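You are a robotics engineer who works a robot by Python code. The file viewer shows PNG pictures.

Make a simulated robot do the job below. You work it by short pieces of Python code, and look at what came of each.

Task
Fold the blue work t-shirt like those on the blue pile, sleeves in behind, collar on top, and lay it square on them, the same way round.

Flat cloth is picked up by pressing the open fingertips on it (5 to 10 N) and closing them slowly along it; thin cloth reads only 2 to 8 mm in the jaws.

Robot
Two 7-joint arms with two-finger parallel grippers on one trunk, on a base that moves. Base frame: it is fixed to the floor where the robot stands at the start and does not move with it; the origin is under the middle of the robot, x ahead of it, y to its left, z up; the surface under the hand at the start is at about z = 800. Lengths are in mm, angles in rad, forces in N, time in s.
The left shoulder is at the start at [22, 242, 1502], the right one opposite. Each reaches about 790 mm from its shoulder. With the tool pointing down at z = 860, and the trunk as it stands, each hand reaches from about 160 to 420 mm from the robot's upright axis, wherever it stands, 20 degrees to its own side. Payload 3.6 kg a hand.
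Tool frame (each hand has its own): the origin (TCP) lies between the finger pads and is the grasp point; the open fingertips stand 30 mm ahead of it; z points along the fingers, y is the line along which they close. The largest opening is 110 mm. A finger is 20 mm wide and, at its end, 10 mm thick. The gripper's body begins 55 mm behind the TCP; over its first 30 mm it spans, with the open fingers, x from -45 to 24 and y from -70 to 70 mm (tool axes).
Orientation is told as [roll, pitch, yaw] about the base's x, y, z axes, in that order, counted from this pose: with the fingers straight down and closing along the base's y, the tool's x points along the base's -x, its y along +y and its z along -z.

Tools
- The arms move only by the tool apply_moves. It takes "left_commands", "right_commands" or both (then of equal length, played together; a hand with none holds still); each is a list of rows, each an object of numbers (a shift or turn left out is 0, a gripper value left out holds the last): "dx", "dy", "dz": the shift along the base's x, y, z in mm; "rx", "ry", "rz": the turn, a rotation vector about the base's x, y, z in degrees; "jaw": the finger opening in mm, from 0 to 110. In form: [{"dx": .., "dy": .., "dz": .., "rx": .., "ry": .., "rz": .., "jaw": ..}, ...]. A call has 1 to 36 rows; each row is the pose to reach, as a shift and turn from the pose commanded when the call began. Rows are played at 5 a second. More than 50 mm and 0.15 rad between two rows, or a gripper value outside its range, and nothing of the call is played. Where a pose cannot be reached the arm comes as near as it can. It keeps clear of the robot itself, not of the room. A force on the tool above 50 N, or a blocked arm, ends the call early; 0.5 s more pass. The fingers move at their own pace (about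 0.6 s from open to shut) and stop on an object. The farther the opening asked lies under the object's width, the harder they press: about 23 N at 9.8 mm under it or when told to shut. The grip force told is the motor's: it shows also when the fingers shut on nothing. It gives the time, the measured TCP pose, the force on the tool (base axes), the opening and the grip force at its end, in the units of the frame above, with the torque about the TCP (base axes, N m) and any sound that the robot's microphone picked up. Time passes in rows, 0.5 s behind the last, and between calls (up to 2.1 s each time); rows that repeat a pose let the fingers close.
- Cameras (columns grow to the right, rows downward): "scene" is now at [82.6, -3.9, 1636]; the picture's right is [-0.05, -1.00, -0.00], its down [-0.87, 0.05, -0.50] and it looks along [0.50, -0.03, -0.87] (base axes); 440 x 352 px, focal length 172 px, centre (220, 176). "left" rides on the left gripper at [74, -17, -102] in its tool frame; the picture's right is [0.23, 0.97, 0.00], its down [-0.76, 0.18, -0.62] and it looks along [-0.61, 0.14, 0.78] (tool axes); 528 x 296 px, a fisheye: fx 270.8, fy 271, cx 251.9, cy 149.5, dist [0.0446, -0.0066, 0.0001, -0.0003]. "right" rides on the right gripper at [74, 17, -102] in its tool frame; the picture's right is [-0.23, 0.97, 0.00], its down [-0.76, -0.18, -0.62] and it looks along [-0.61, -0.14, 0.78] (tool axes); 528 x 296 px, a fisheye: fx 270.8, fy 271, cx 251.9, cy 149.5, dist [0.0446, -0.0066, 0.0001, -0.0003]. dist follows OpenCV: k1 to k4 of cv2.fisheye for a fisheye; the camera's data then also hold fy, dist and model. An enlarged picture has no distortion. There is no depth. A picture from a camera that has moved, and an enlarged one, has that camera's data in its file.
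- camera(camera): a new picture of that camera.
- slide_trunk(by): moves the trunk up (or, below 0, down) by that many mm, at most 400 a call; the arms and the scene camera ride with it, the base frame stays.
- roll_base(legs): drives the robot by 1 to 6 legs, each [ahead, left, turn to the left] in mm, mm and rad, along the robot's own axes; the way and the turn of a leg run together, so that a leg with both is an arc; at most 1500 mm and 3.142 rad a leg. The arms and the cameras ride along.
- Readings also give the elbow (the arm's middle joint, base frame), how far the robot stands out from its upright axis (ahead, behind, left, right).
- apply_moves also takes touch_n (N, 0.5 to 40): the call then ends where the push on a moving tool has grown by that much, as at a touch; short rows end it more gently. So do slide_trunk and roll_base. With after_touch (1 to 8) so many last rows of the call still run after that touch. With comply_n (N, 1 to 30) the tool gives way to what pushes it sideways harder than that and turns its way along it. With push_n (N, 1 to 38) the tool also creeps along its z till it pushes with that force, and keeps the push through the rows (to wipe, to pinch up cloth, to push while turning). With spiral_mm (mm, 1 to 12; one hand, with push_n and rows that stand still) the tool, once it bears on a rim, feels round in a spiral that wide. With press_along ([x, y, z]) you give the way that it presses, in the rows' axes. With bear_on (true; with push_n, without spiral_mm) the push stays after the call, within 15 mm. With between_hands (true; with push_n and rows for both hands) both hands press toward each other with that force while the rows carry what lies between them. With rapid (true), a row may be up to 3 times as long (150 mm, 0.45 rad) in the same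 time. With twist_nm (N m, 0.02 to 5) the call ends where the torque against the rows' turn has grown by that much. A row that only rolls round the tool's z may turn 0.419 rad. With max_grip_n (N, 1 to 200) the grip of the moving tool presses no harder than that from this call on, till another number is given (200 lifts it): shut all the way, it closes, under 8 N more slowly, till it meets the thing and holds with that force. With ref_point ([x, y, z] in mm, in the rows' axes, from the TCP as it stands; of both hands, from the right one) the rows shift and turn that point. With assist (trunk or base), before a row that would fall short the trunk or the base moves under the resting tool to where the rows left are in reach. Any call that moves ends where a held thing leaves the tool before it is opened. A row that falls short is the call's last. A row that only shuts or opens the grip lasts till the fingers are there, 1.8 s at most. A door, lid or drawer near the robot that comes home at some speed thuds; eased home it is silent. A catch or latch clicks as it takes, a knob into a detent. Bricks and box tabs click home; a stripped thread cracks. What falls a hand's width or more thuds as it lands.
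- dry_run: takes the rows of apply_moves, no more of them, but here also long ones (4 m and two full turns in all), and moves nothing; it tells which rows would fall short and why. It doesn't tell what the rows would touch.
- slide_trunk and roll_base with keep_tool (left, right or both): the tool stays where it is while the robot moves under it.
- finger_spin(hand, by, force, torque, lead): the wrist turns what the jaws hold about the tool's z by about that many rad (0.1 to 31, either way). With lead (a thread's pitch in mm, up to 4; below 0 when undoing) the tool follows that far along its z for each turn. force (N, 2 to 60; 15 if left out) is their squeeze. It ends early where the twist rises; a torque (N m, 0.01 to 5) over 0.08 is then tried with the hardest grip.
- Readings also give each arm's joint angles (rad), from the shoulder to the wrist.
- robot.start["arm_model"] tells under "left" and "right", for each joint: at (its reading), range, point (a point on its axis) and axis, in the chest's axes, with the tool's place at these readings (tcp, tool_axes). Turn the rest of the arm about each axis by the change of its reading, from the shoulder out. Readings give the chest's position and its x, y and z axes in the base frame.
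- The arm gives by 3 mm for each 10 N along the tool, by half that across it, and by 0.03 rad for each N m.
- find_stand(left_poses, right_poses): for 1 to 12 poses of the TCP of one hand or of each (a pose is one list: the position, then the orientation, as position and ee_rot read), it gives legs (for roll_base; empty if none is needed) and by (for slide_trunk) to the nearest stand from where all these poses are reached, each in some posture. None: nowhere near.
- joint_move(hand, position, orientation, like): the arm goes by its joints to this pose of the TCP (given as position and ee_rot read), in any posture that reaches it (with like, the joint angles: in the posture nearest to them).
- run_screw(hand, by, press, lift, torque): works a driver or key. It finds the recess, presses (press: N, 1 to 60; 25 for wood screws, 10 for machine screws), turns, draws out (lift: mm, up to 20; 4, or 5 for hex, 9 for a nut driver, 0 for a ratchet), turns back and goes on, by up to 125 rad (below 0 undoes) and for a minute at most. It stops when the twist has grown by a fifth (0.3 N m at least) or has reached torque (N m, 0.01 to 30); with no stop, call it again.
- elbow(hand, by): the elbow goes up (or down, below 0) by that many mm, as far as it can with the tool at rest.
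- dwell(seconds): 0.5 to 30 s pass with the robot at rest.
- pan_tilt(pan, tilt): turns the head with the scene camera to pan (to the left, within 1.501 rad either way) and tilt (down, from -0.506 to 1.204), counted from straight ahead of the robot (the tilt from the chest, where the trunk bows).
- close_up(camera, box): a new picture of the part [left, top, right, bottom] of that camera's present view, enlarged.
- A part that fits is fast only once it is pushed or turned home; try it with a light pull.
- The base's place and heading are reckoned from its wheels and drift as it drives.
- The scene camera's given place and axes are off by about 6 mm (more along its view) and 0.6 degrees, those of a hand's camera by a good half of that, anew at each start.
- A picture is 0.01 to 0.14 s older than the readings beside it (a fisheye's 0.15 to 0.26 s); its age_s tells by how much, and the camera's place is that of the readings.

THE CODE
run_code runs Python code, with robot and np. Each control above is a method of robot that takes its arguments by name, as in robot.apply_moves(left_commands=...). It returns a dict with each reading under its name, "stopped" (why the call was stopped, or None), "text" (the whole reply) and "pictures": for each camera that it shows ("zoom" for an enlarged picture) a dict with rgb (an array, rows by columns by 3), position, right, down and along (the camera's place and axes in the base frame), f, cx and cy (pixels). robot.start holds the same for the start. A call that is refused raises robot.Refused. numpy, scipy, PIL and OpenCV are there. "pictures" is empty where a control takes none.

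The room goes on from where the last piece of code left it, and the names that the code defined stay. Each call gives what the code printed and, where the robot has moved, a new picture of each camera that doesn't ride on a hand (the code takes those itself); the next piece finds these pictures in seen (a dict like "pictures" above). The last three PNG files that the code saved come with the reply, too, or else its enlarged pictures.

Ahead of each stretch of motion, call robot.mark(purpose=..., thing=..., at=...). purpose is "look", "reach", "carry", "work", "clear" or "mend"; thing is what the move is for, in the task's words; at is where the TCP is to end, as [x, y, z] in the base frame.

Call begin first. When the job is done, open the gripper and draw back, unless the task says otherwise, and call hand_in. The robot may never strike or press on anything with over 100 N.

Request:
begin()

```text
The code runs in /workdir/runs/start0.
time_s: 0.0
left_position: [440.5, 138.1, 1098.4]
left_ee_rot: [0.005, -0.004, 0.005]
left_contact_force: [0.0, 0.0, 0.0]
left_moment: [0.0, 0.0, 0.0]
left_grip_width: 110.1
left_grip_force: 0.1
left_joint angles: [0.379, -0.176, -0.133, 1.494, 0.792, -2.412, 1.073]
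left_elbow: [160.0, 182.9, 1227.0]
right_position: [371.3, -177.5, 1138.4]
right_ee_rot: [-0.002, -0.003, -0.002]
right_contact_force: [0.0, 0.0, 0.0]
right_moment: [0.0, 0.0, 0.0]
right_grip_width: 110.1
right_grip_force: 0.1
right_joint angles: [1.086, 0.742, -1.532, 1.911, -2.536, 1.702, -2.459]
right_elbow: [243.1, -431.0, 1385.1]
trunk travel left (down, up): [-615.0, 148.0]
robot x, y, heading: [0.1, -2.1, -0.002]
stands out: [500.0, 270.0, 300.0, 500.0]
chest position: [2.5, -0.2, 1501.8]
chest axes: [[1.0, 0.0, -0.0059], [0.0, 1.0, 0.0001], [0.0059, -0.0001, 1.0]]
head pan, tilt: [-0.054, 1.049]
at 0 s; pictures: scene
```

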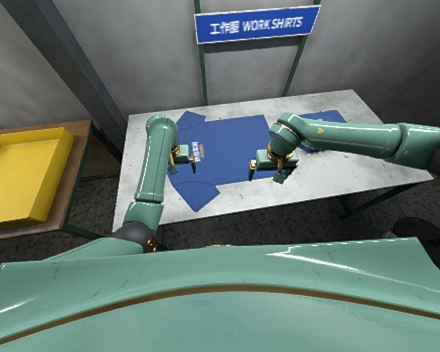

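```python
from PIL import Image
import json
print(robot.start.keys())
def save(p,name,s=1):
    im=Image.fromarray(p['rgb'].astype(np.uint8))
    if s!=1: im=im.resize((int(im.width*s),int(im.height*s)),Image.LANCZOS)
    im.save(name)
r=robot.close_up(camera='scene',box=[110,70,430,250]); z0=r['pictures']['zoom']; save(z0,'z0.png')
print({k:v for k,v in z0.items() if k!='rgb'}, z0['rgb'].shape)
l0=robot.camera(camera='left')['pictures']['left']; save(l0,'l0.png',2)
r0=robot.camera(camera='right')['pictures']['right']; save(r0,'r0.png',2)
print({k:v for k,v in l0.items() if k!='rgb'})
print(robot.start['arm_model'])
```

```text
dict_keys(['stopped', 'text', 'time_s', 'left_position', 'left_ee_rot', 'left_contact_force', 'left_moment', 'left_grip_width', 'left_grip_force', 'left_joint angles', 'left_elbow', 'right_position', 'right_ee_rot', 'right_contact_force', 'right_moment', 'right_grip_width', 'right_grip_force', 'right_joint angles', 'right_elbow', 'trunk travel left (down, up)', 'robot x, y, heading', 'stands out', 'chest position', 'chest axes', 'head pan, tilt', 'pictures', 'arm_model'])
{'position': array([  82.6,   -3.9, 1636. ]), 'right': array([-5.340e-02, -9.986e-01, -1.000e-04]), 'down': array([-0.8655,  0.0464, -0.4987]), 'along': array([ 0.498 , -0.0266, -0.8668]), 'f': 237.0, 'cx': 151.2, 'cy': 198.0, 'age_s': 0.017} (352, 440, 3)
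{'position': array([ 366.6,  120.2, 1200.5]), 'right': array([-0.2334,  0.9724,  0.0041]), 'down': array([0.7594, 0.1796, 0.6254]), 'along': array([ 0.6075,  0.1491, -0.7803]), 'f': 270.8, 'cx': 251.9, 'cy': 149.5, 'fy': 271.0, 'dist': array([ 0.0446, -0.0066,  0.0001, -0.0003]), 'model': 'fisheye', 'age_s': 0.215}
{'left': {'at': [0.37804, -0.17593, -0.13247, 1.49418, 0.79325, -2.41152, 1.0732], 'range': [[-1.15192, 2.96706], [-0.40143, 2.56563], [-2.56563, 2.56563], [0.03491, 2.51327], [-2.86234, 2.86234], [-2.86234, 2.86234], [-3.00197, 3.00197]], 'point': [[19.4, 173.8, 0.2], [19.4, 241.8, 0.2], [53.5, 225.5, -85.4], [159.6, 183.4, -273.9], [254.5, 165.4, -272.2], [438.2, 137.4, -210.2], [438.7, 137.7, -265.2]], 'axis': [[0.0, -1.0, 0.0001], [0.9292, 0.0, 0.3695], [-0.3638, 0.1751, 0.9149], [-0.1868, -0.9759, 0.1126], [-0.9377, 0.143, -0.3166], [-0.7632, -0.4198, 0.4912], [-0.0092, -0.0046, 0.9999]], 'slides': [False, False, False, False, False, False, False], 'tcp': [439.9, 138.3, -400.2], 'tool_axes': [[-0.9999, -0.0055, -0.0092], [-0.0056, 1.0, 0.0045], [0.0092, 0.0046, -0.9999]]}, 'right': {'at': [1.08507, 0.74124, -1.5331, 1.91183, -2.53544, 1.7017, -2.45865], 'range': [[-1.15192, 2.96706], [-0.40143, 2.56563], [-2.56563, 2.56563], [0.03491, 2.51327], [-2.86234, 2.86234], [-2.86234, 2.86234], [-3.00197, 3.00197]], 'point': [[19.4, -173.5, 0.3], [19.4, -241.6, 0.3], [80.5, -304.8, -31.9], [240.9, -430.8, -115.3], [298.1, -357.3, -141.3], [368.8, -177.0, -170.7], [369.3, -177.1, -225.7]], 'axis': [[0.0, -1.0, 0.0001], [-0.4665, -0.0001, -0.8845], [0.6524, -0.6752, -0.344], [0.4436, -0.0278, 0.8958], [0.3609, 0.9204, -0.1502], [-0.5399, 0.6725, -0.5063], [0.0095, -0.0014, -1.0]], 'slides': [False, False, False, False, False, False, False], 'tcp': [370.6, -177.3, -360.7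], 'tool_axes': [[-1.0, 0.0026, -0.0095], [0.0026, 1.0, -0.0014], [0.0095, -0.0014, -1.0]]}}
at 0 s; pictures: z0.png, l0.png, r0.png
```

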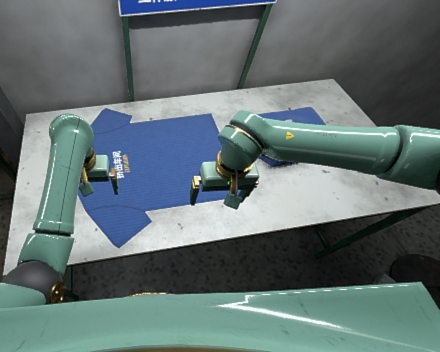

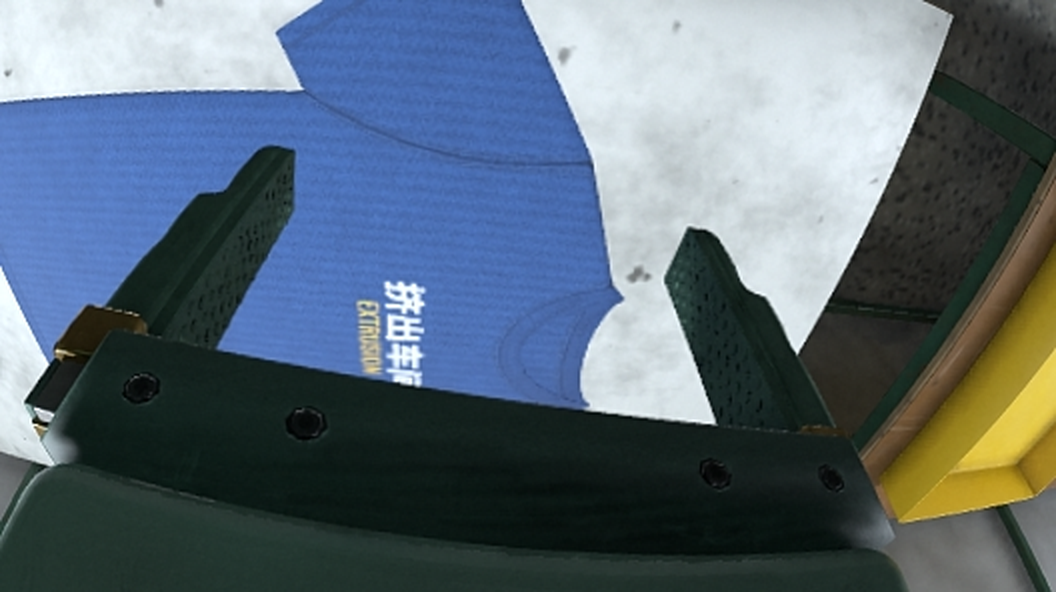

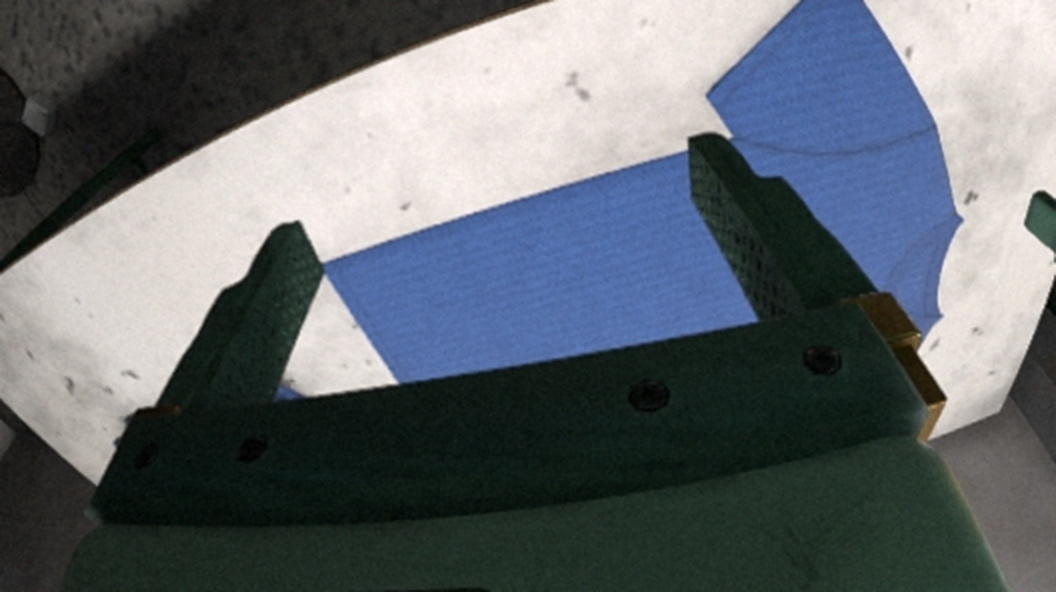

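```python
def zoom(cam,box,name,s=2):
    p=robot.close_up(camera=cam,box=box)['pictures']['zoom']; save(p,name,s); return p
za=zoom('scene',[285,90,365,154],'za.png')
zb=zoom('scene',[155,100,245,172],'zb.png')
zc=zoom('scene',[150,95,300,215],'zc.png')
```

```text
at 0 s; pictures: za.png, zb.png, zc.png
```

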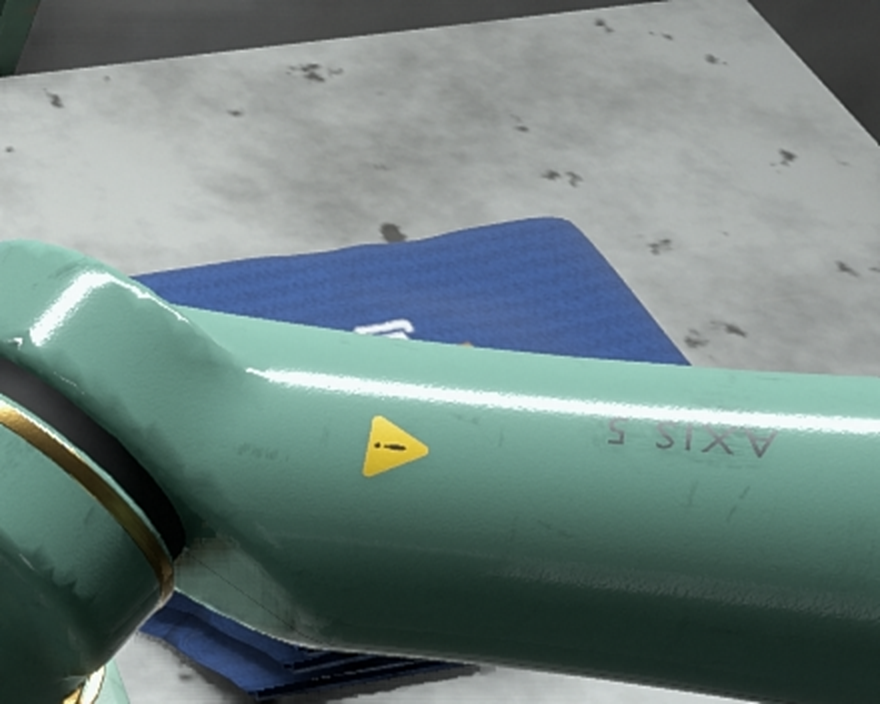

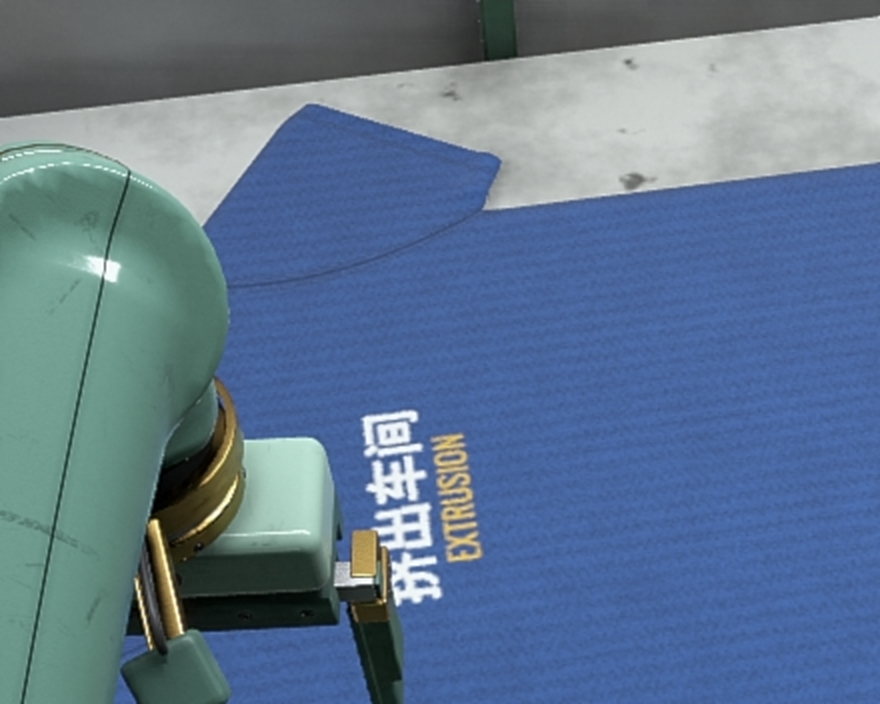

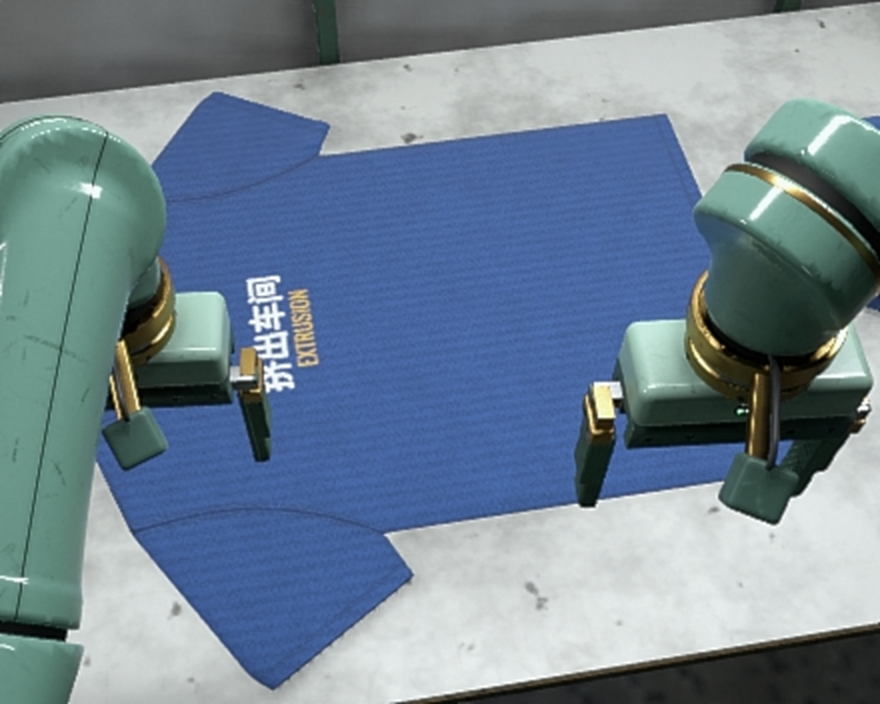

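```python
import cv2
from PIL import ImageDraw
def proj(p,P):
    P=np.asarray(P,float); d=P-np.array(p['position'])
    x=d@np.array(p['right']); y=d@np.array(p['down']); z=d@np.array(p['along'])
    if p.get('model')=='fisheye':
        r=np.hypot(x,y); th=np.arctan2(r,z); k=p['dist']
        thd=th*(1+k[0]*th**2+k[1]*th**4+k[2]*th**6+k[3]*th**8)
        s=thd/np.maximum(r,1e-9)
        return np.stack([p['cx']+p['f']*x*s,p['cy']+p['fy']*y*s],-1), th<1.4
    return np.stack([p['cx']+p['f']*x/z,p['cy']+p['f']*y/z],-1), z>0
def ray(p,u,v):
    x=(u-p['cx'])/p['f']; y=(v-p['cy'])/p.get('fy',p['f'])
    if p.get('model')=='fisheye':
        thd=np.hypot(x,y); k=p['dist']; th=thd
        for i in range(20): th=thd/(1+k[0]*th**2+k[1]*th**4+k[2]*th**6+k[3]*th**8)
        d=np.array([x/thd*np.sin(th),y/thd*np.sin(th),np.cos(th)])
    else: d=np.array([x,y,1.])
    w=d[0]*np.array(p['right'])+d[1]*np.array(p['down'])+d[2]*np.array(p['along'])
    return w/np.linalg.norm(w)
def hit(p,u,v,z=800):
    w=ray(p,u,v); o=np.array(p['position']); return o+w*(z-o[2])/w[2]
def tri(obs):
    A=np.zeros((3,3));b=np.zeros(3)
    for p,u,v in obs:
        w=ray(p,u,v);M=np.eye(3)-np.outer(w,w);A+=M;b+=M@np.array(p['position'])
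    X=np.linalg.solve(A,b)
    return X,[float(np.linalg.norm(np.cross(X-np.array(p['position']),ray(p,u,v)))) for p,u,v in obs]
def ortho(ps,name,z=800,xr=(150,1000),yr=(-900,600),s=0.8,grid=100,pts=None):
    if isinstance(ps,dict): ps=[ps]
    H=int((xr[1]-xr[0])*s);W=int((yr[1]-yr[0])*s)
    X=xr[1]-(np.arange(H)+.5)/s;Y=yr[1]-(np.arange(W)+.5)/s
    P=np.stack([np.repeat(X[:,None],W,1),np.repeat(Y[None],H,0),np.full((H,W),z)],-1)
    out=np.zeros((H,W,3),np.uint8)
    for p in ps:
        uv,ok=proj(p,P); h,w=p['rgb'].shape[:2]
        ok=ok&(uv[...,0]>0)&(uv[...,0]<w-1)&(uv[...,1]>0)&(uv[...,1]<h-1)
        im=cv2.remap(p['rgb'].astype(np.uint8),(uv[...,0]-.5).astype(np.float32),(uv[...,1]-.5).astype(np.float32),cv2.INTER_CUBIC)
        out[ok]=im[ok]
    I=Image.fromarray(out);D=ImageDraw.Draw(I,'RGBA')
    if grid:
        for x in range(int(np.ceil(xr[0]/grid))*grid,xr[1],grid):
            D.line([(0,(xr[1]-x)*s),(W,(xr[1]-x)*s)],fill=(255,0,0,70));D.text((2,(xr[1]-x)*s),str(x),fill=(255,255,0,255))
        for y in range(int(np.ceil(yr[0]/grid))*grid,yr[1],grid):
            D.line([((yr[1]-y)*s,0),((yr[1]-y)*s,H)],fill=(255,0,0,70));D.text(((yr[1]-y)*s+2,2),str(y),fill=(255,255,0,255))
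    if pts is not None:
        for q in pts:
            u=(yr[1]-q[1])*s;v=(xr[1]-q[0])*s;D.ellipse([u-3,v-3,u+3,v+3],outline=(0,255,0,255))
    if name: I.save(name)
    return out
s0=robot.start['pictures']['scene']
ortho([s0,z0,zc,za],'o.png')
ortho([l0],'ol.png');ortho([r0],'or.png')
```

```text
at 0 s; pictures: o.png, ol.png, or.png
```

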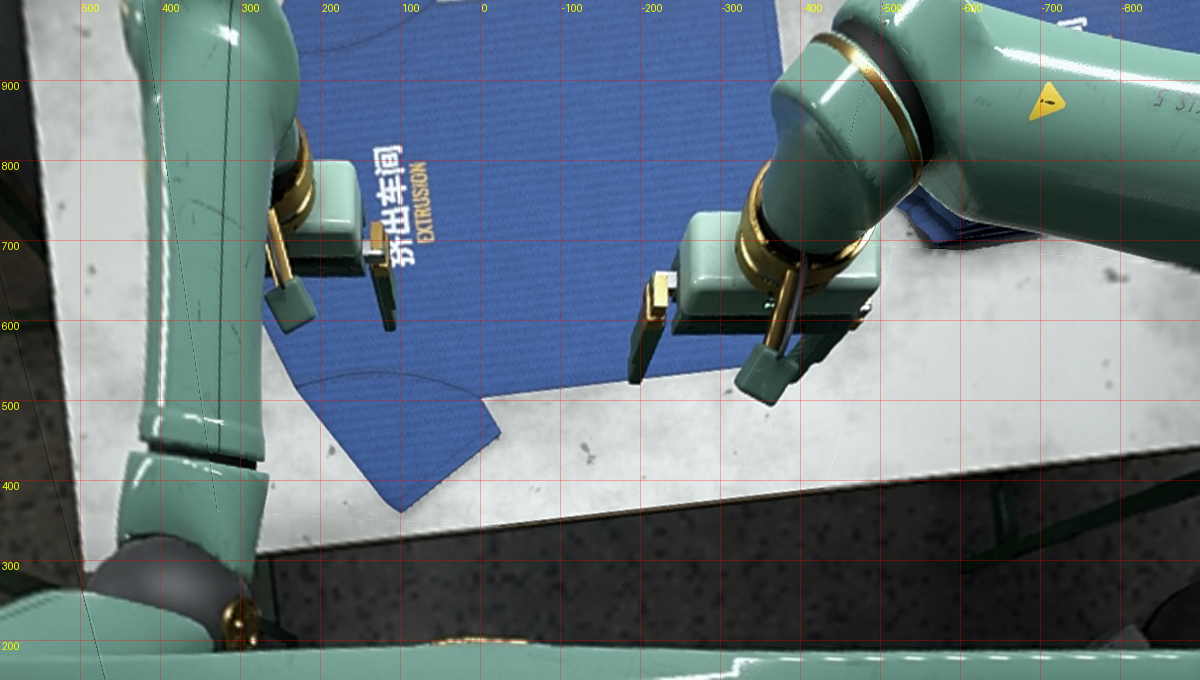

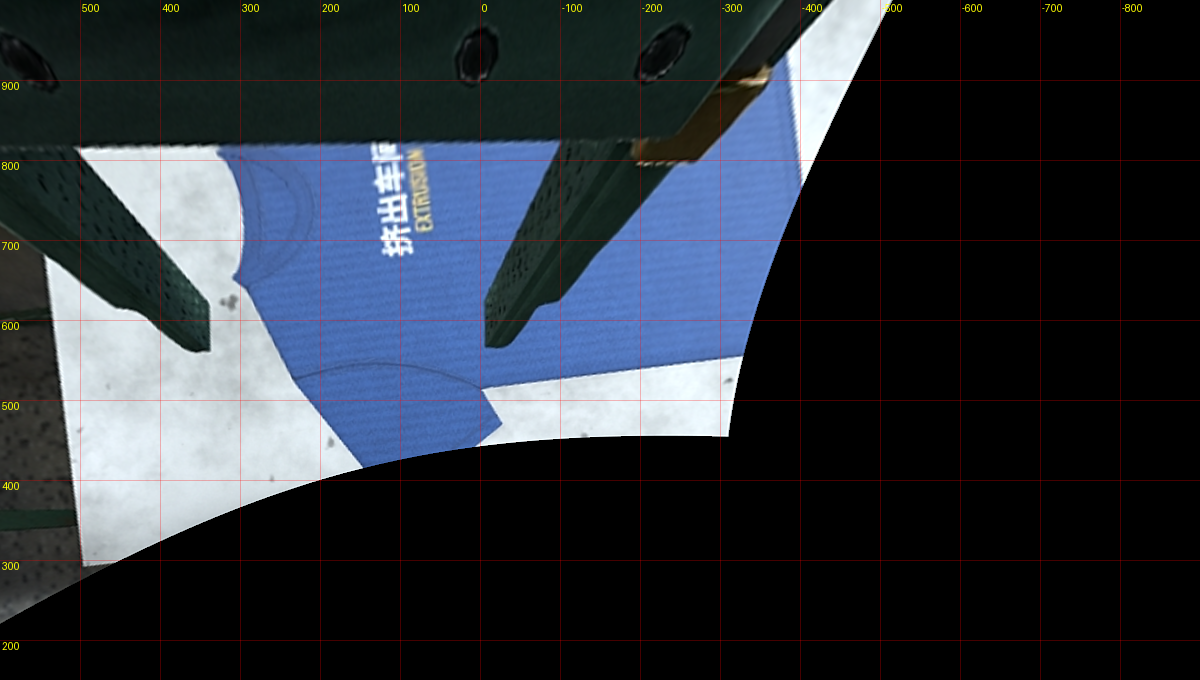

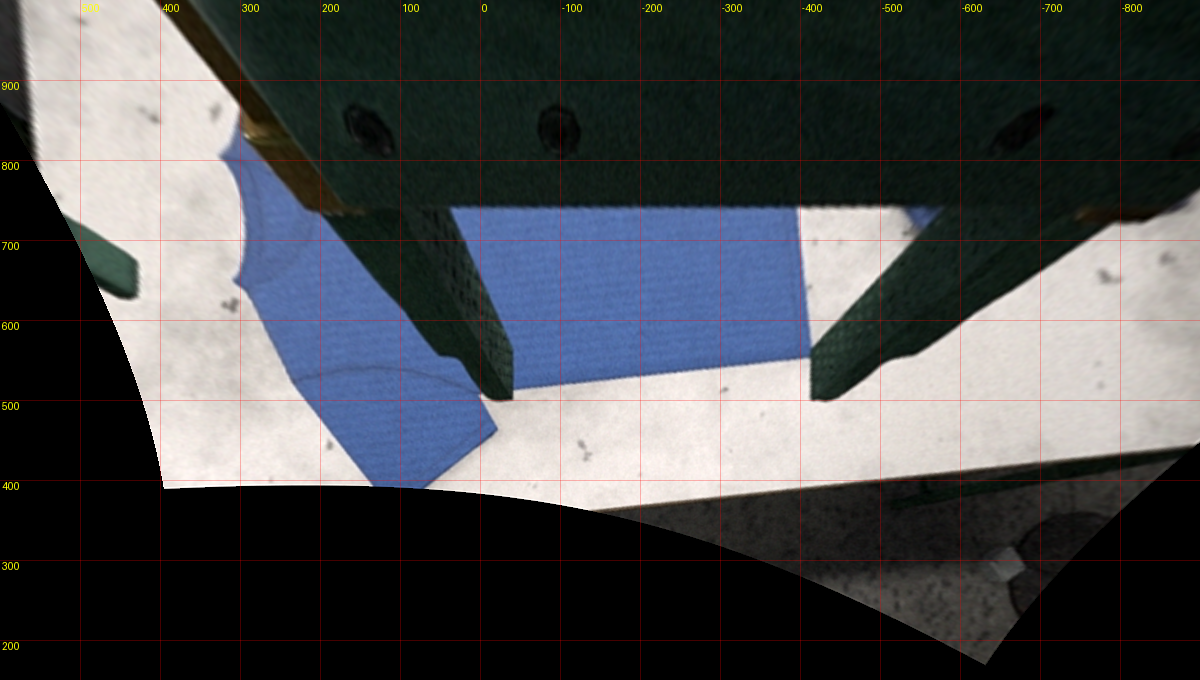

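```python
ortho([s0,z0,zc,za],'o.png',xr=(200,1400),yr=(-1200,650),s=0.7)
zl=zoom('left',[200,110,340,220],'zl.png')
```

```text
at 0 s; pictures: o.png, zl.png
```

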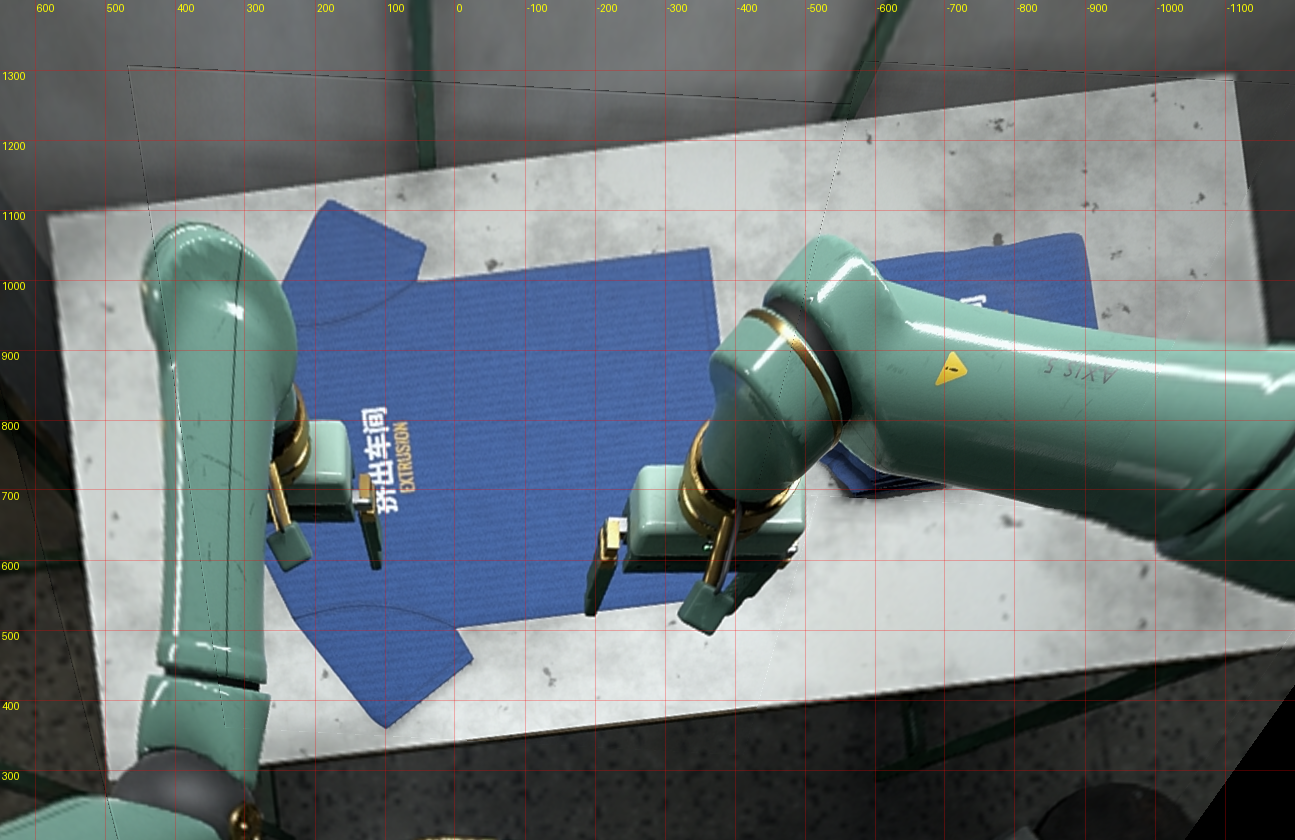

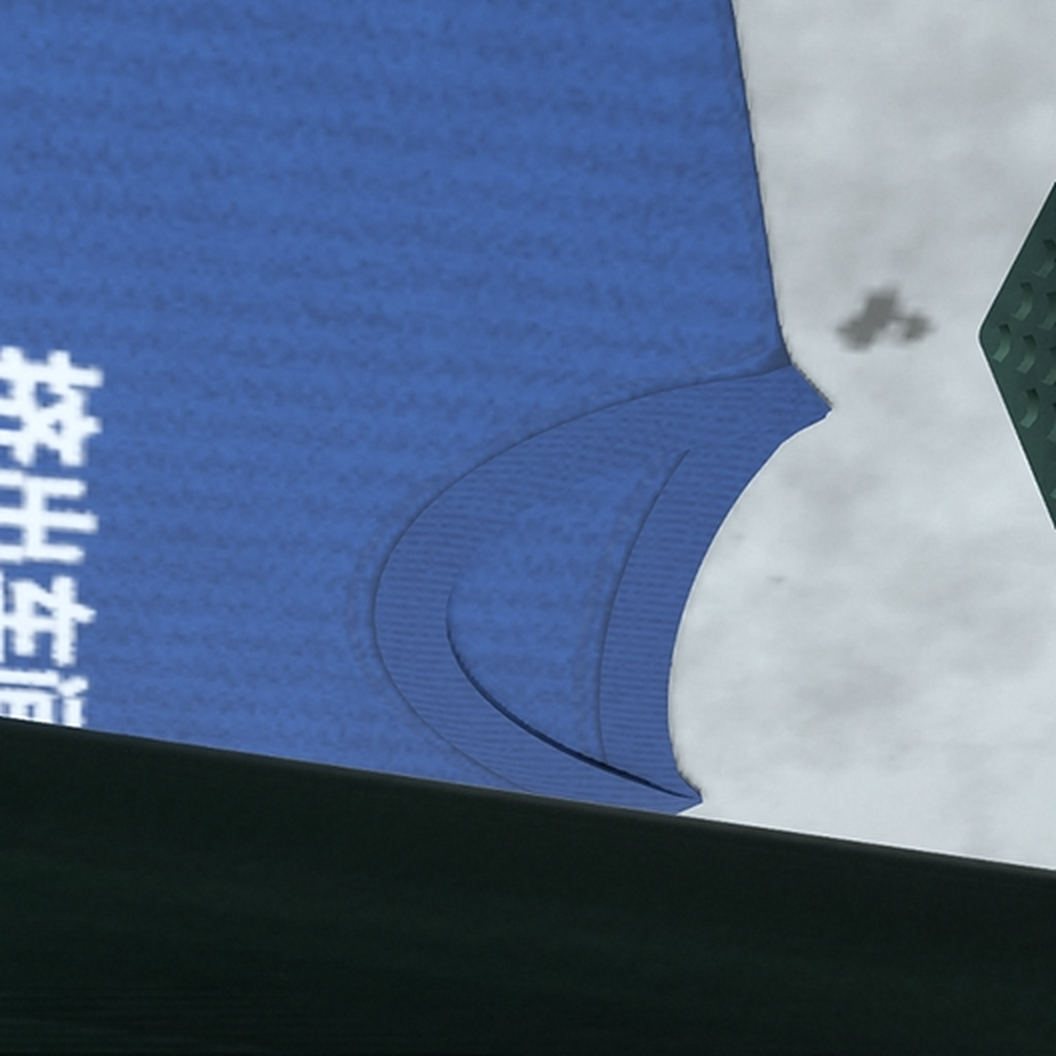

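```python
TH=np.radians(6.5)
A=np.array([np.cos(TH),np.sin(TH),0]);B=np.array([-np.sin(TH),np.cos(TH),0]);Z=np.array([0,0,1.])
def W(a,b,z): return a*A+b*B+z*Z
def AB(P): P=np.asarray(P,float); return np.array([P@A,P@B,P[2]])
def pose(a,b,z,yaw,roll=0,pitch=0): return [float(v) for v in W(a,b,z)]+[roll,pitch,float(yaw+TH)]
for yl,yr in [(-np.pi/2,np.pi/2),(np.pi/2,-np.pi/2)]:
  for aa in [[602],[602,850],[602,898],[602,850,898,648]]:
    zz={602:830,850:1080,898:830,648:1080}
    r=robot.find_stand(left_poses=[pose(a,185,zz[a],yl) for a in aa],right_poses=[pose(a,-460,zz[a],yr) for a in aa])
    print(yl,aa,r['text'])
```

```text
-1.5707963267948966 [602] legs: [[75.0, -75.0, 0.0]]
by: -400.0
-1.5707963267948966 [602, 850] legs: [[300.0, -225.0, 0.0]]
by: -300.0
-1.5707963267948966 [602, 898] legs: None
by: None
-1.5707963267948966 [602, 850, 898, 648] legs: None
by: None
1.5707963267948966 [602] legs: [[75.0, -75.0, 0.0]]
by: -400.0
1.5707963267948966 [602, 850] legs: [[300.0, -225.0, 0.0]]
by: -300.0
1.5707963267948966 [602, 898] legs: None
by: None
1.5707963267948966 [602, 850, 898, 648] legs: None
by: None
at 0 s; pictures: scene
```

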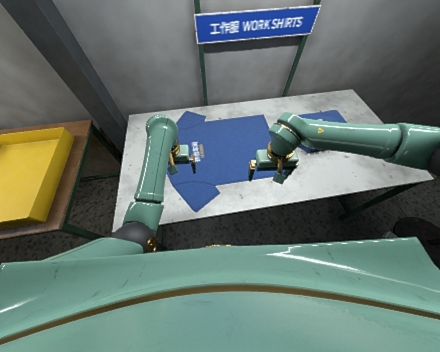

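```python
def show(r,keys=None):
    ks=keys or ['stopped','time_s','left_position','left_ee_rot','left_contact_force','left_grip_width','right_position','right_ee_rot','right_contact_force','right_grip_width']
    for k in ks:
        if k in r: print(k,r[k])
robot.mark(purpose='look',thing='blue pile',at=[371.3,-177.5,1138.4])
r=robot.elbow(hand='right',by=-170)
print(r['text'])
s1=robot.camera(camera='scene')['pictures']['scene']
za1=zoom('scene',[280,90,360,154],'za.png')
```

```text
time_s: 1.0
left_position: [440.3, 137.7, 1098.7]
left_ee_rot: [0.003, -0.004, 0.005]
left_contact_force: [0.0, 0.0, -0.1]
left_moment: [0.01, 0.0, 0.0]
left_grip_width: 110.1
left_grip_force: 0.1
left_joint angles: [0.377, -0.176, -0.133, 1.492, 0.792, -2.41, 1.073]
left_elbow: [160.0, 182.9, 1227.0]
right_position: [371.8, -177.8, 1138.3]
right_ee_rot: [0.002, -0.002, -0.005]
right_contact_force: [0.1, 0.0, -0.1]
right_moment: [0.0, 0.0, 0.0]
right_grip_width: 110.1
right_grip_force: 0.0
right_joint angles: [0.775, 0.686, -1.14, 1.908, -2.838, 2.005, -2.737]
right_elbow: [209.8, -418.9, 1325.8]
right hand out of reach, approached as far as the arm can: row 1
trunk travel left (down, up): [-615.0, 148.0]
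robot x, y, heading: [0.1, -2.1, -0.002]
stands out: [500.0, 270.0, 300.0, 490.0]
chest position: [2.6, -0.2, 1502.4]
chest axes: [[1.0, 0.0, -0.0058], [0.0, 1.0, 0.0001], [0.0058, -0.0001, 1.0]]
head pan, tilt: [-0.054, 1.049]
at 1 s; pictures: scene, za.png
```

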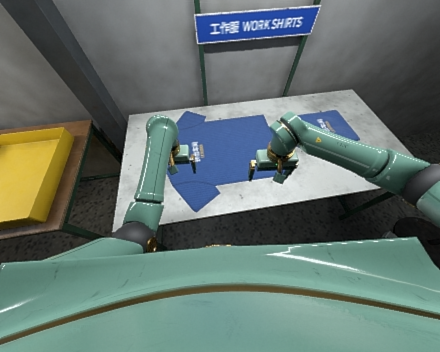

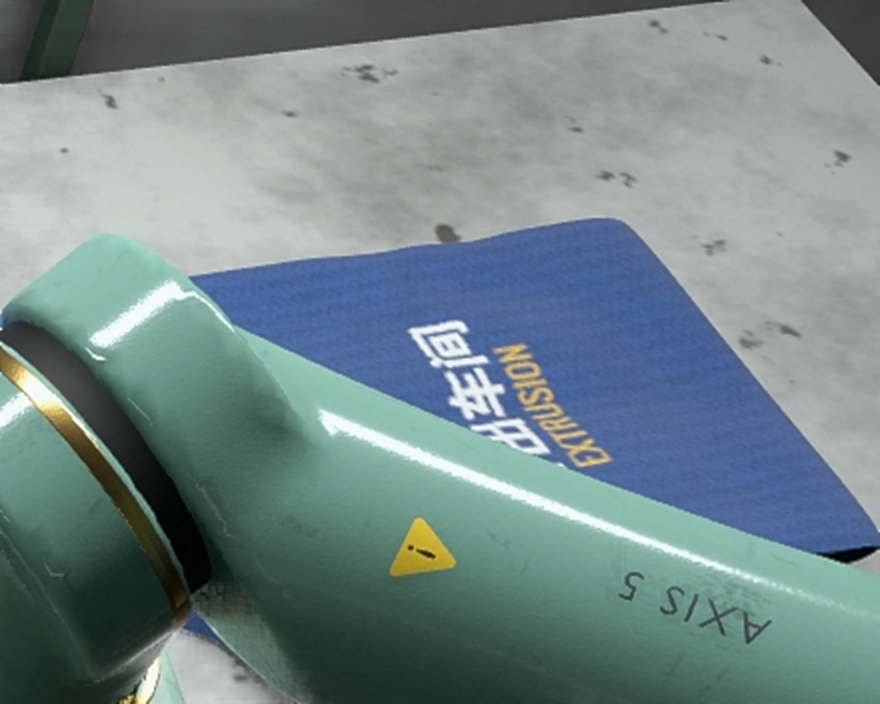

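```python
def orthoT(ps,name,z=800,ar=(300,1200),br=(-1100,450),s=0.8,grid=100,pts=None):
    if isinstance(ps,dict): ps=[ps]
    qs=[]
    for p in ps:
        q=dict(p)
        for k in ['position','right','down','along']: q[k]=AB(p[k])
        qs.append(q)
    return ortho(qs,name,z=z,xr=ar,yr=br,s=s,grid=grid,pts=pts)
orthoT([s1,za1],'o1.png',z=835,ar=(550,1000),br=(-1050,-500),s=2,grid=50)
orthoT([s0,za],'o2.png',z=835,ar=(550,1000),br=(-1050,-500),s=2,grid=50)
orthoT([s0,z0,zc],'o3.png',z=802,ar=(300,1200),br=(-600,400),s=1.2,grid=50)
for n,(u,v) in dict(fr=(620,218),nr=(880,545),f1=(190,276)).items():
    print(n,[AB(hit(za1,u/2,v/2,z)).round() for z in (820,835,850)])
```

```text
fr [array([ 938., -986.,  820.]), array([ 922., -968.,  835.]), array([ 906., -950.,  850.])]
nr [array([ 658., -994.,  820.]), array([ 648., -976.,  835.]), array([ 637., -958.,  850.])]
f1 [array([ 932., -694.,  820.]), array([ 917., -682.,  835.]), array([ 901., -669.,  850.])]
at 1 s; pictures: o1.png, o2.png, o3.png
```

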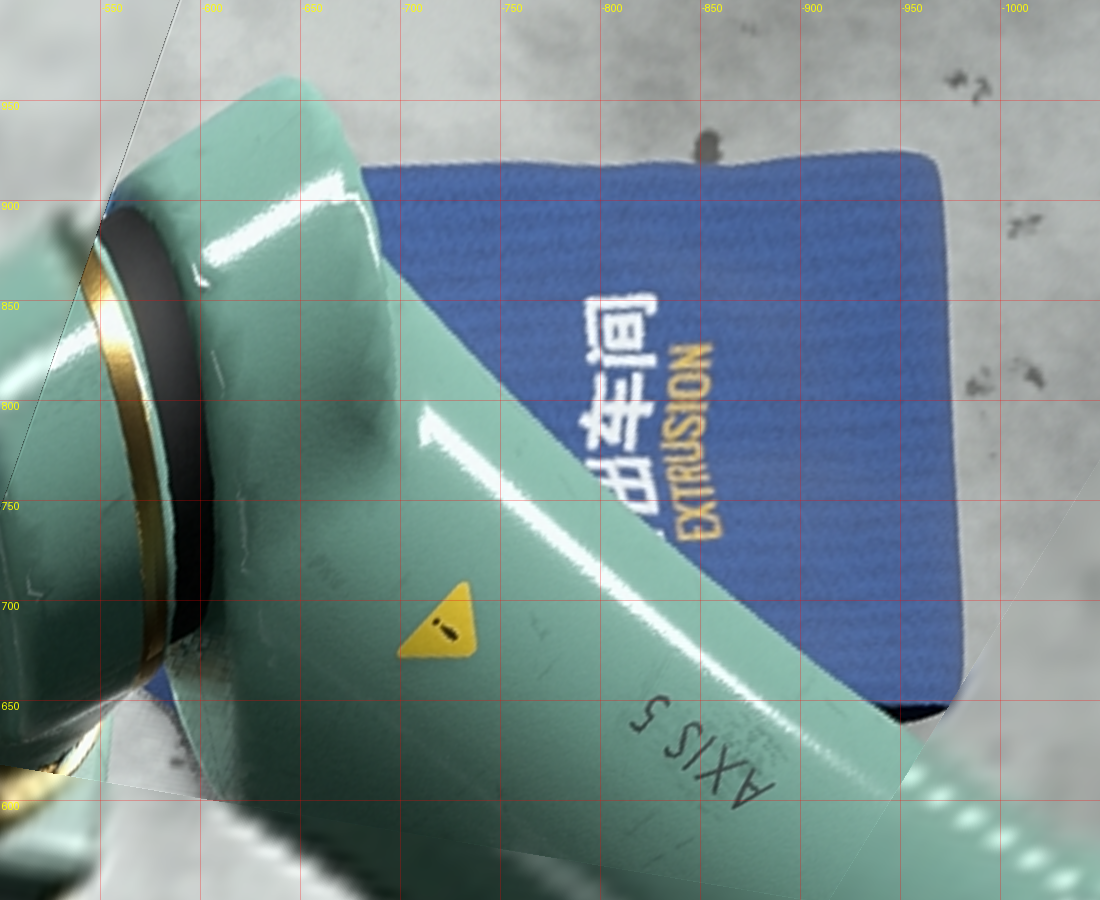

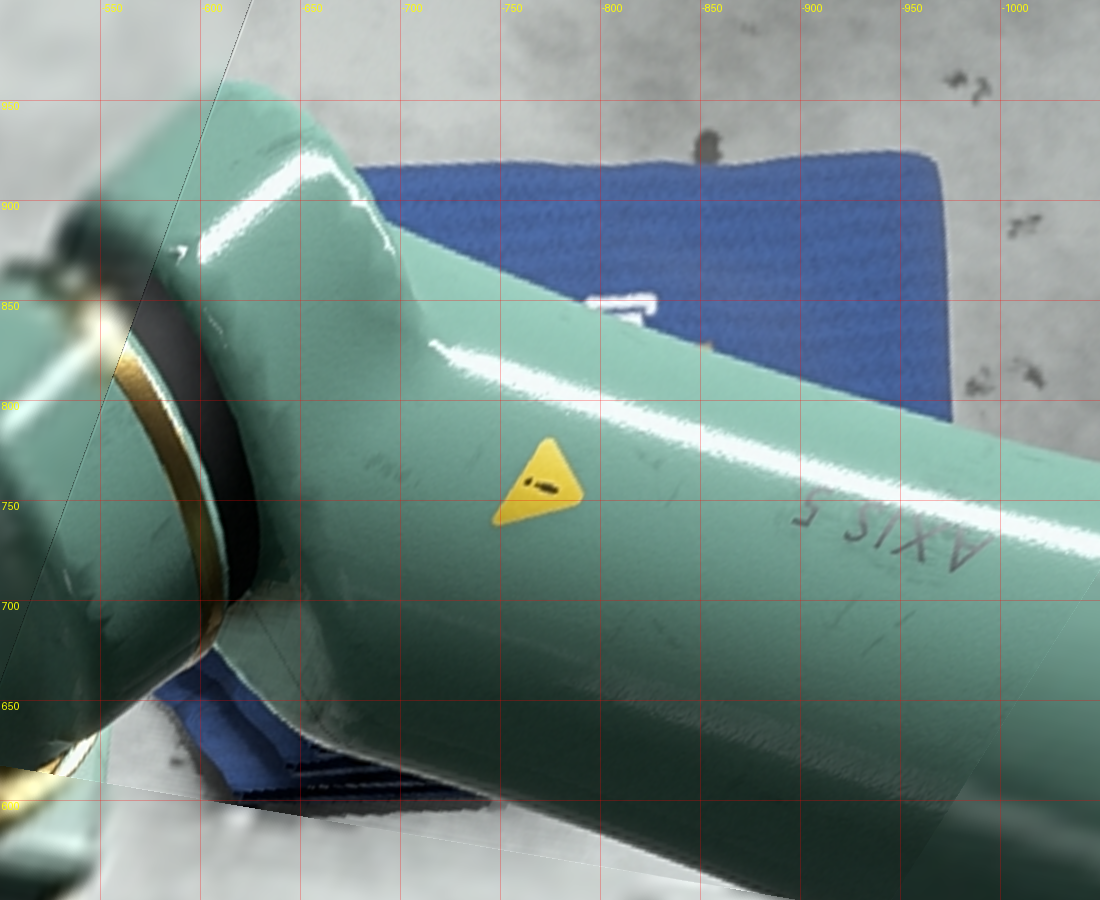

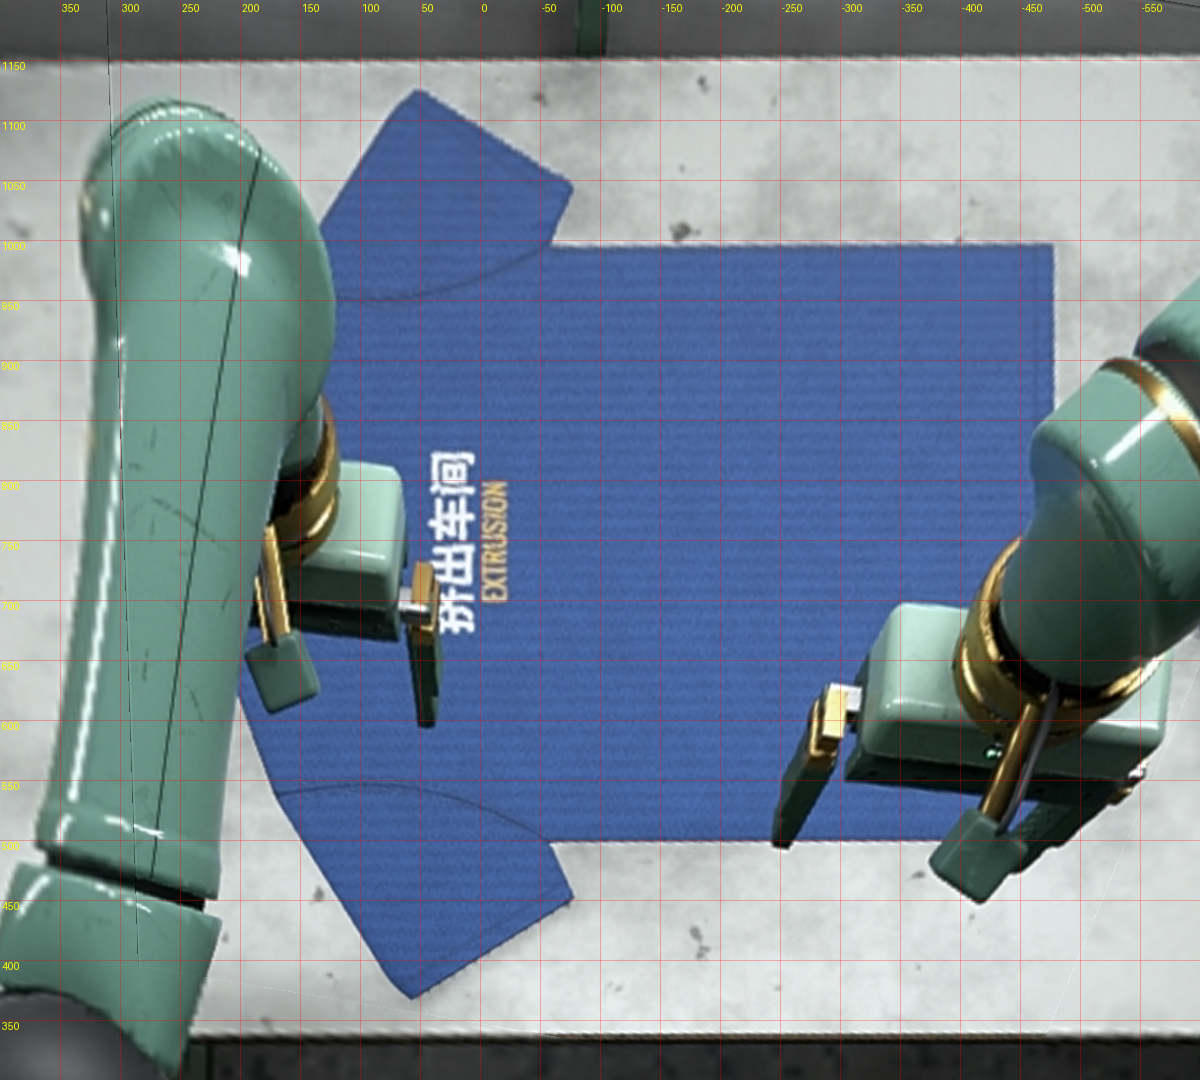

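```python
from scipy.spatial.transform import Rotation as Rot
from scipy.optimize import least_squares
AM=robot.start['arm_model']
def fk(h,q,full=False):
    m=AM[h];R=np.eye(3);t=np.zeros(3);pts=[]
    for i in range(7):
        ax=np.array(m['axis'][i]);ax=ax/np.linalg.norm(ax);p=np.array(m['point'][i])
        pts.append(R@p+t)
        Ri=Rot.from_rotvec(ax*(q[i]-m['at'][i])).as_matrix()
        t=R@(p-Ri@p)+t;R=R@Ri
    P=R@np.array(m['tcp'])+t;T=R@np.array(m['tool_axes']).T
    return (P,T,pts) if full else (P,T)
R0=np.diag([-1.,1,-1])
def Rtool(rpy): return Rot.from_euler('xyz',rpy).as_matrix()@R0
def rpy_of(T): return Rot.from_matrix(T@R0.T).as_euler('xyz')
print(fk('right',r['right_joint angles'])[0]+np.array(r['chest position']))
def ik(h,P,T,q0,w=0.5):
    lo,hi=np.array(AM[h]['range']).T
    def f(q):
        p,t=fk(h,q);return np.r_[p-P,200*Rot.from_matrix(t@T.T).as_rotvec(),w*(q-q0)]
    s=least_squares(f,np.clip(q0,lo+.03,hi-.03),bounds=(lo+.02,hi-.02))
    return s.x,np.linalg.norm(s.fun[:6])
# what trunk/base does the planner want for far poses?
for a in (500,550,600,650,700,750,800,900):
    rr=robot.find_stand(left_poses=[[a,242,830,0,0,-np.pi/2]],right_poses=[[a,-242,830,0,0,np.pi/2]])
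    print(a,rr['legs'],rr['by'])
d=robot.dry_run(left_commands=[dict(dx=150,dy=100,dz=-268,rz=-83)],right_commands=[dict(dx=220,dy=-130,dz=-308,rz=96)])
print(d['text'])
```

```text
[ 373.60526855 -177.76506641 1140.86673073]
500 [] -300.0
550 [] -400.0
600 [] -500.0
650 [[75.0, 0.0, 0.0]] -400.0
700 [[75.0, 0.0, 0.0]] -500.0
750 [[300.0, -225.0, 0.0]] -300.0
800 [[300.0, -225.0, 0.0]] -300.0
900 None None
left hand would fall short: row 1 (row 1: the arm is stretched; short by 163.0 mm and 0.733 rad; the last pose is in reach with the trunk moved by -300.0 mm; with assist the robot looks for a place from which the rows are in reach)
right hand would fall short: row 1 (row 1: joint 7 at its end (1 is at the shoulder); short by 261.0 mm and 1.1 rad; the last pose is in reach with the trunk moved by -300.0 mm; with assist the robot looks for a place from which the rows are in reach)
at 1 s; pictures: scene
```

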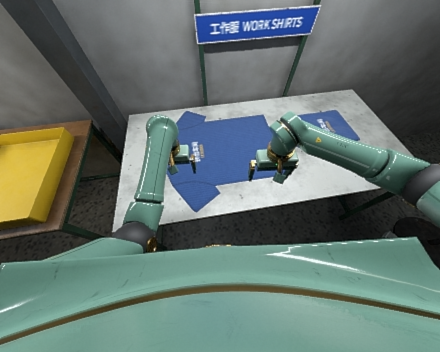

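```python
def Tof(yaw,lean=0,side=0):
    # robot frame; lean>0: fingers point forward ; side>0: fingers point to +y
    return Rot.from_euler('x',side,degrees=True).as_matrix()@Rot.from_euler('y',-lean,degrees=True).as_matrix()@Rot.from_euler('z',yaw,degrees=True).as_matrix()@R0
rng=np.random.default_rng(0)
def sols(h,P,T,n=40):
    lo,hi=np.array(AM[h]['range']).T;out=[]
    for i in range(n):
        q,e=ik(h,P,T,rng.uniform(lo,hi),w=0.02)
        if e<1: out.append(q)
    return out
def margin(h,q):
    lo,hi=np.array(AM[h]['range']).T;return np.min(np.minimum(q-lo,hi-q))
def track(h,q,path,n=6):
    res=[]
    for (P0,T0),(P1,T1) in zip(path[:-1],path[1:]):
        rv=Rot.from_matrix(T1@T0.T).as_rotvec();em=0;mm=9
        for s in np.linspace(0,1,n+1)[1:]:
            q,e=ik(h,P0+(P1-P0)*s,Rot.from_rotvec(rv*s).as_matrix()@T0,q,w=1.0);em=max(em,e);mm=min(mm,margin(h,q))
        res.append((round(em,1),round(mm,2),q.round(2),fk(h,q,True)[2][3].round()))
    return res
a0=110;zc_=1170
qL=np.array(r['left_joint angles']);qR=np.array(r['right_joint angles'])
for h,sg,q0,yaws in (('left',1,qL,(-90,90)),('right',-1,qR,(-90,90))):
  for yaw in yaws:
    P0,T0=fk(h,q0)
    C=lambda a,z:np.array([a-a0,sg*318,z-zc_])
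    path=[(P0,T0),(P0+np.array([0,0,1502-zc_]),T0),(C(611,860),Tof(yaw)),(C(611,830),Tof(yaw)),(C(660,1090),Tof(yaw,15)),(C(400,840),Tof(yaw,20)),(C(560,940),Tof(yaw)),(C(678,830),Tof(yaw)),(C(430,1085),Tof(yaw)),(C(685,840),Tof(yaw))]
    print(h,yaw)
    for x in track(h,q0,path): print('  ',*x)
```

```text
left -90
   136.3 0.02 [ 0.72 -0.38 -0.06  1.87  0.77 -2.84  1.16] [ 232.  124. -197.]
   111.6 0.02 [ 0.72 -0.1   0.39  1.37  0.77 -2.67 -0.84] [ 245.  222. -216.]
   0.0 0.21 [ 0.67 -0.04  0.31  1.32  0.77 -2.53 -0.88] [ 234.  238. -228.]
   0.0 0.02 [ 1.28 -0.28  0.68  1.39  0.45 -2.84 -0.96] [318. 172. -67.]
   18.9 0.02 [-0.03 -0.31  0.51  2.42  0.93 -2.52 -1.18] [  35.  160. -302.]
   17.6 0.02 [ 0.89 -0.38  0.72  1.67  0.36 -2.84 -1.13] [ 264.  144. -169.]
   0.0 0.04 [ 0.94 -0.03  0.42  0.82  0.37 -2.11 -1.14] [ 288.  246. -161.]
   82.1 0.02 [ 1.56 -0.38  1.2   2.03 -0.48 -2.84 -1.98] [319. 151.   8.]
   78.5 0.02 [ 0.99 -0.04  0.48  0.77  0.29 -2.09 -1.16] [ 295.  244. -148.]
left 90
   136.3 0.02 [ 0.72 -0.38 -0.06  1.87  0.77 -2.84  1.16] [ 232.  124. -197.]
   111.7 0.02 [ 0.78 -0.21  0.57  1.37  0.43 -2.52  2.04] [ 254.  191. -201.]
   0.0 0.19 [ 0.72 -0.17  0.52  1.32  0.44 -2.42  2.02] [ 244.  202. -215.]
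   0.0 0.07 [ 1.29 -0.3   0.71  1.39  0.37 -2.79  2.12] [317. 168. -63.]
   18.9 0.02 [-0.03 -0.31  0.51  2.42  0.93 -2.52  1.96] [  35.  160. -302.]
   17.6 0.02 [ 0.89 -0.38  0.72  1.67  0.36 -2.84  2.01] [ 264.  144. -169.]
   0.0 0.04 [ 0.94 -0.03  0.42  0.82  0.36 -2.11  2.  ] [ 288.  246. -161.]
   82.1 0.02 [ 1.56 -0.38  1.2   2.03 -0.48 -2.84  1.16] [319. 151.   8.]
   78.5 0.02 [ 0.99 -0.04  0.48  0.77  0.29 -2.09  1.98] [ 295.  244. -148.]
right -90
   0.0 0.04 [ 1.64  0.69 -1.12  1.93 -2.47  2.68 -2.97] [ 276. -419.   31.]
   0.0 0.02 [ 0.9   0.68 -0.84  1.37 -2.84  2.11 -1.84] [ 232. -422. -143.]
   0.0 0.02 [ 0.85  0.66 -0.82  1.32 -2.84  2.03 -1.82] [ 228. -415. -156.]
   0.0 0.02 [ 1.39  0.72 -0.9   1.39 -2.84  2.34 -1.93] [ 268. -430.  -28.]
   0.5 0.02 [ 0.67  1.41 -1.29  2.42 -2.84  1.34 -0.76] [  74. -545.  -55.]
   0.0 0.17 [ 1.26  0.97 -1.28  1.71 -2.4   2.   -1.52] [ 212. -483.  -52.]
   0.0 0.45 [ 1.2   0.51 -1.29  0.82 -2.39  1.7  -1.8 ] [ 288. -370.  -97.]
   0.0 0.32 [ 1.56  1.24 -1.17  2.19 -2.26  2.41 -1.51] [ 145. -528.   10.]
   0.0 0.44 [ 1.22  0.49 -1.28  0.77 -2.39  1.72 -1.84] [ 293. -364.  -91.]
right 90
   0.0 0.04 [ 1.64  0.69 -1.12  1.93 -2.47  2.68 -2.97] [ 276. -419.   31.]
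   124.2 0.02 [ 1.82  0.74 -2.55  1.82 -2.56  0.68 -2.98] [ 260. -440.   35.]
   123.0 0.02 [ 1.74  0.73 -2.55  1.76 -2.58  0.62 -2.98] [ 264. -436.   18.]
   150.0 0.02 [ 2.31  0.74 -2.55  1.96 -2.46  0.82 -2.98] [ 215. -439.  145.]
   134.2 0.02 [ 1.78  0.88 -2.55  2.39 -2.84  1.29 -2.98] [ 232. -471.   21.]
   138.7 0.02 [ 2.06  0.76 -2.55  2.13 -2.48  0.98 -2.98] [ 240. -445.   90.]
   136.3 0.02 [ 1.7   0.64 -2.55  1.54 -2.52  0.45 -2.98] [ 280. -415.   11.]
   159.5 0.02 [ 2.6   0.56 -2.55  2.49 -1.95  1.19 -2.98] [ 181. -395.  221.]
   149.6 0.02 [ 1.72  0.64 -2.55  1.54 -2.51  0.45 -2.98] [ 280. -414.   16.]
at 1 s; pictures: none, as the robot has not moved
```

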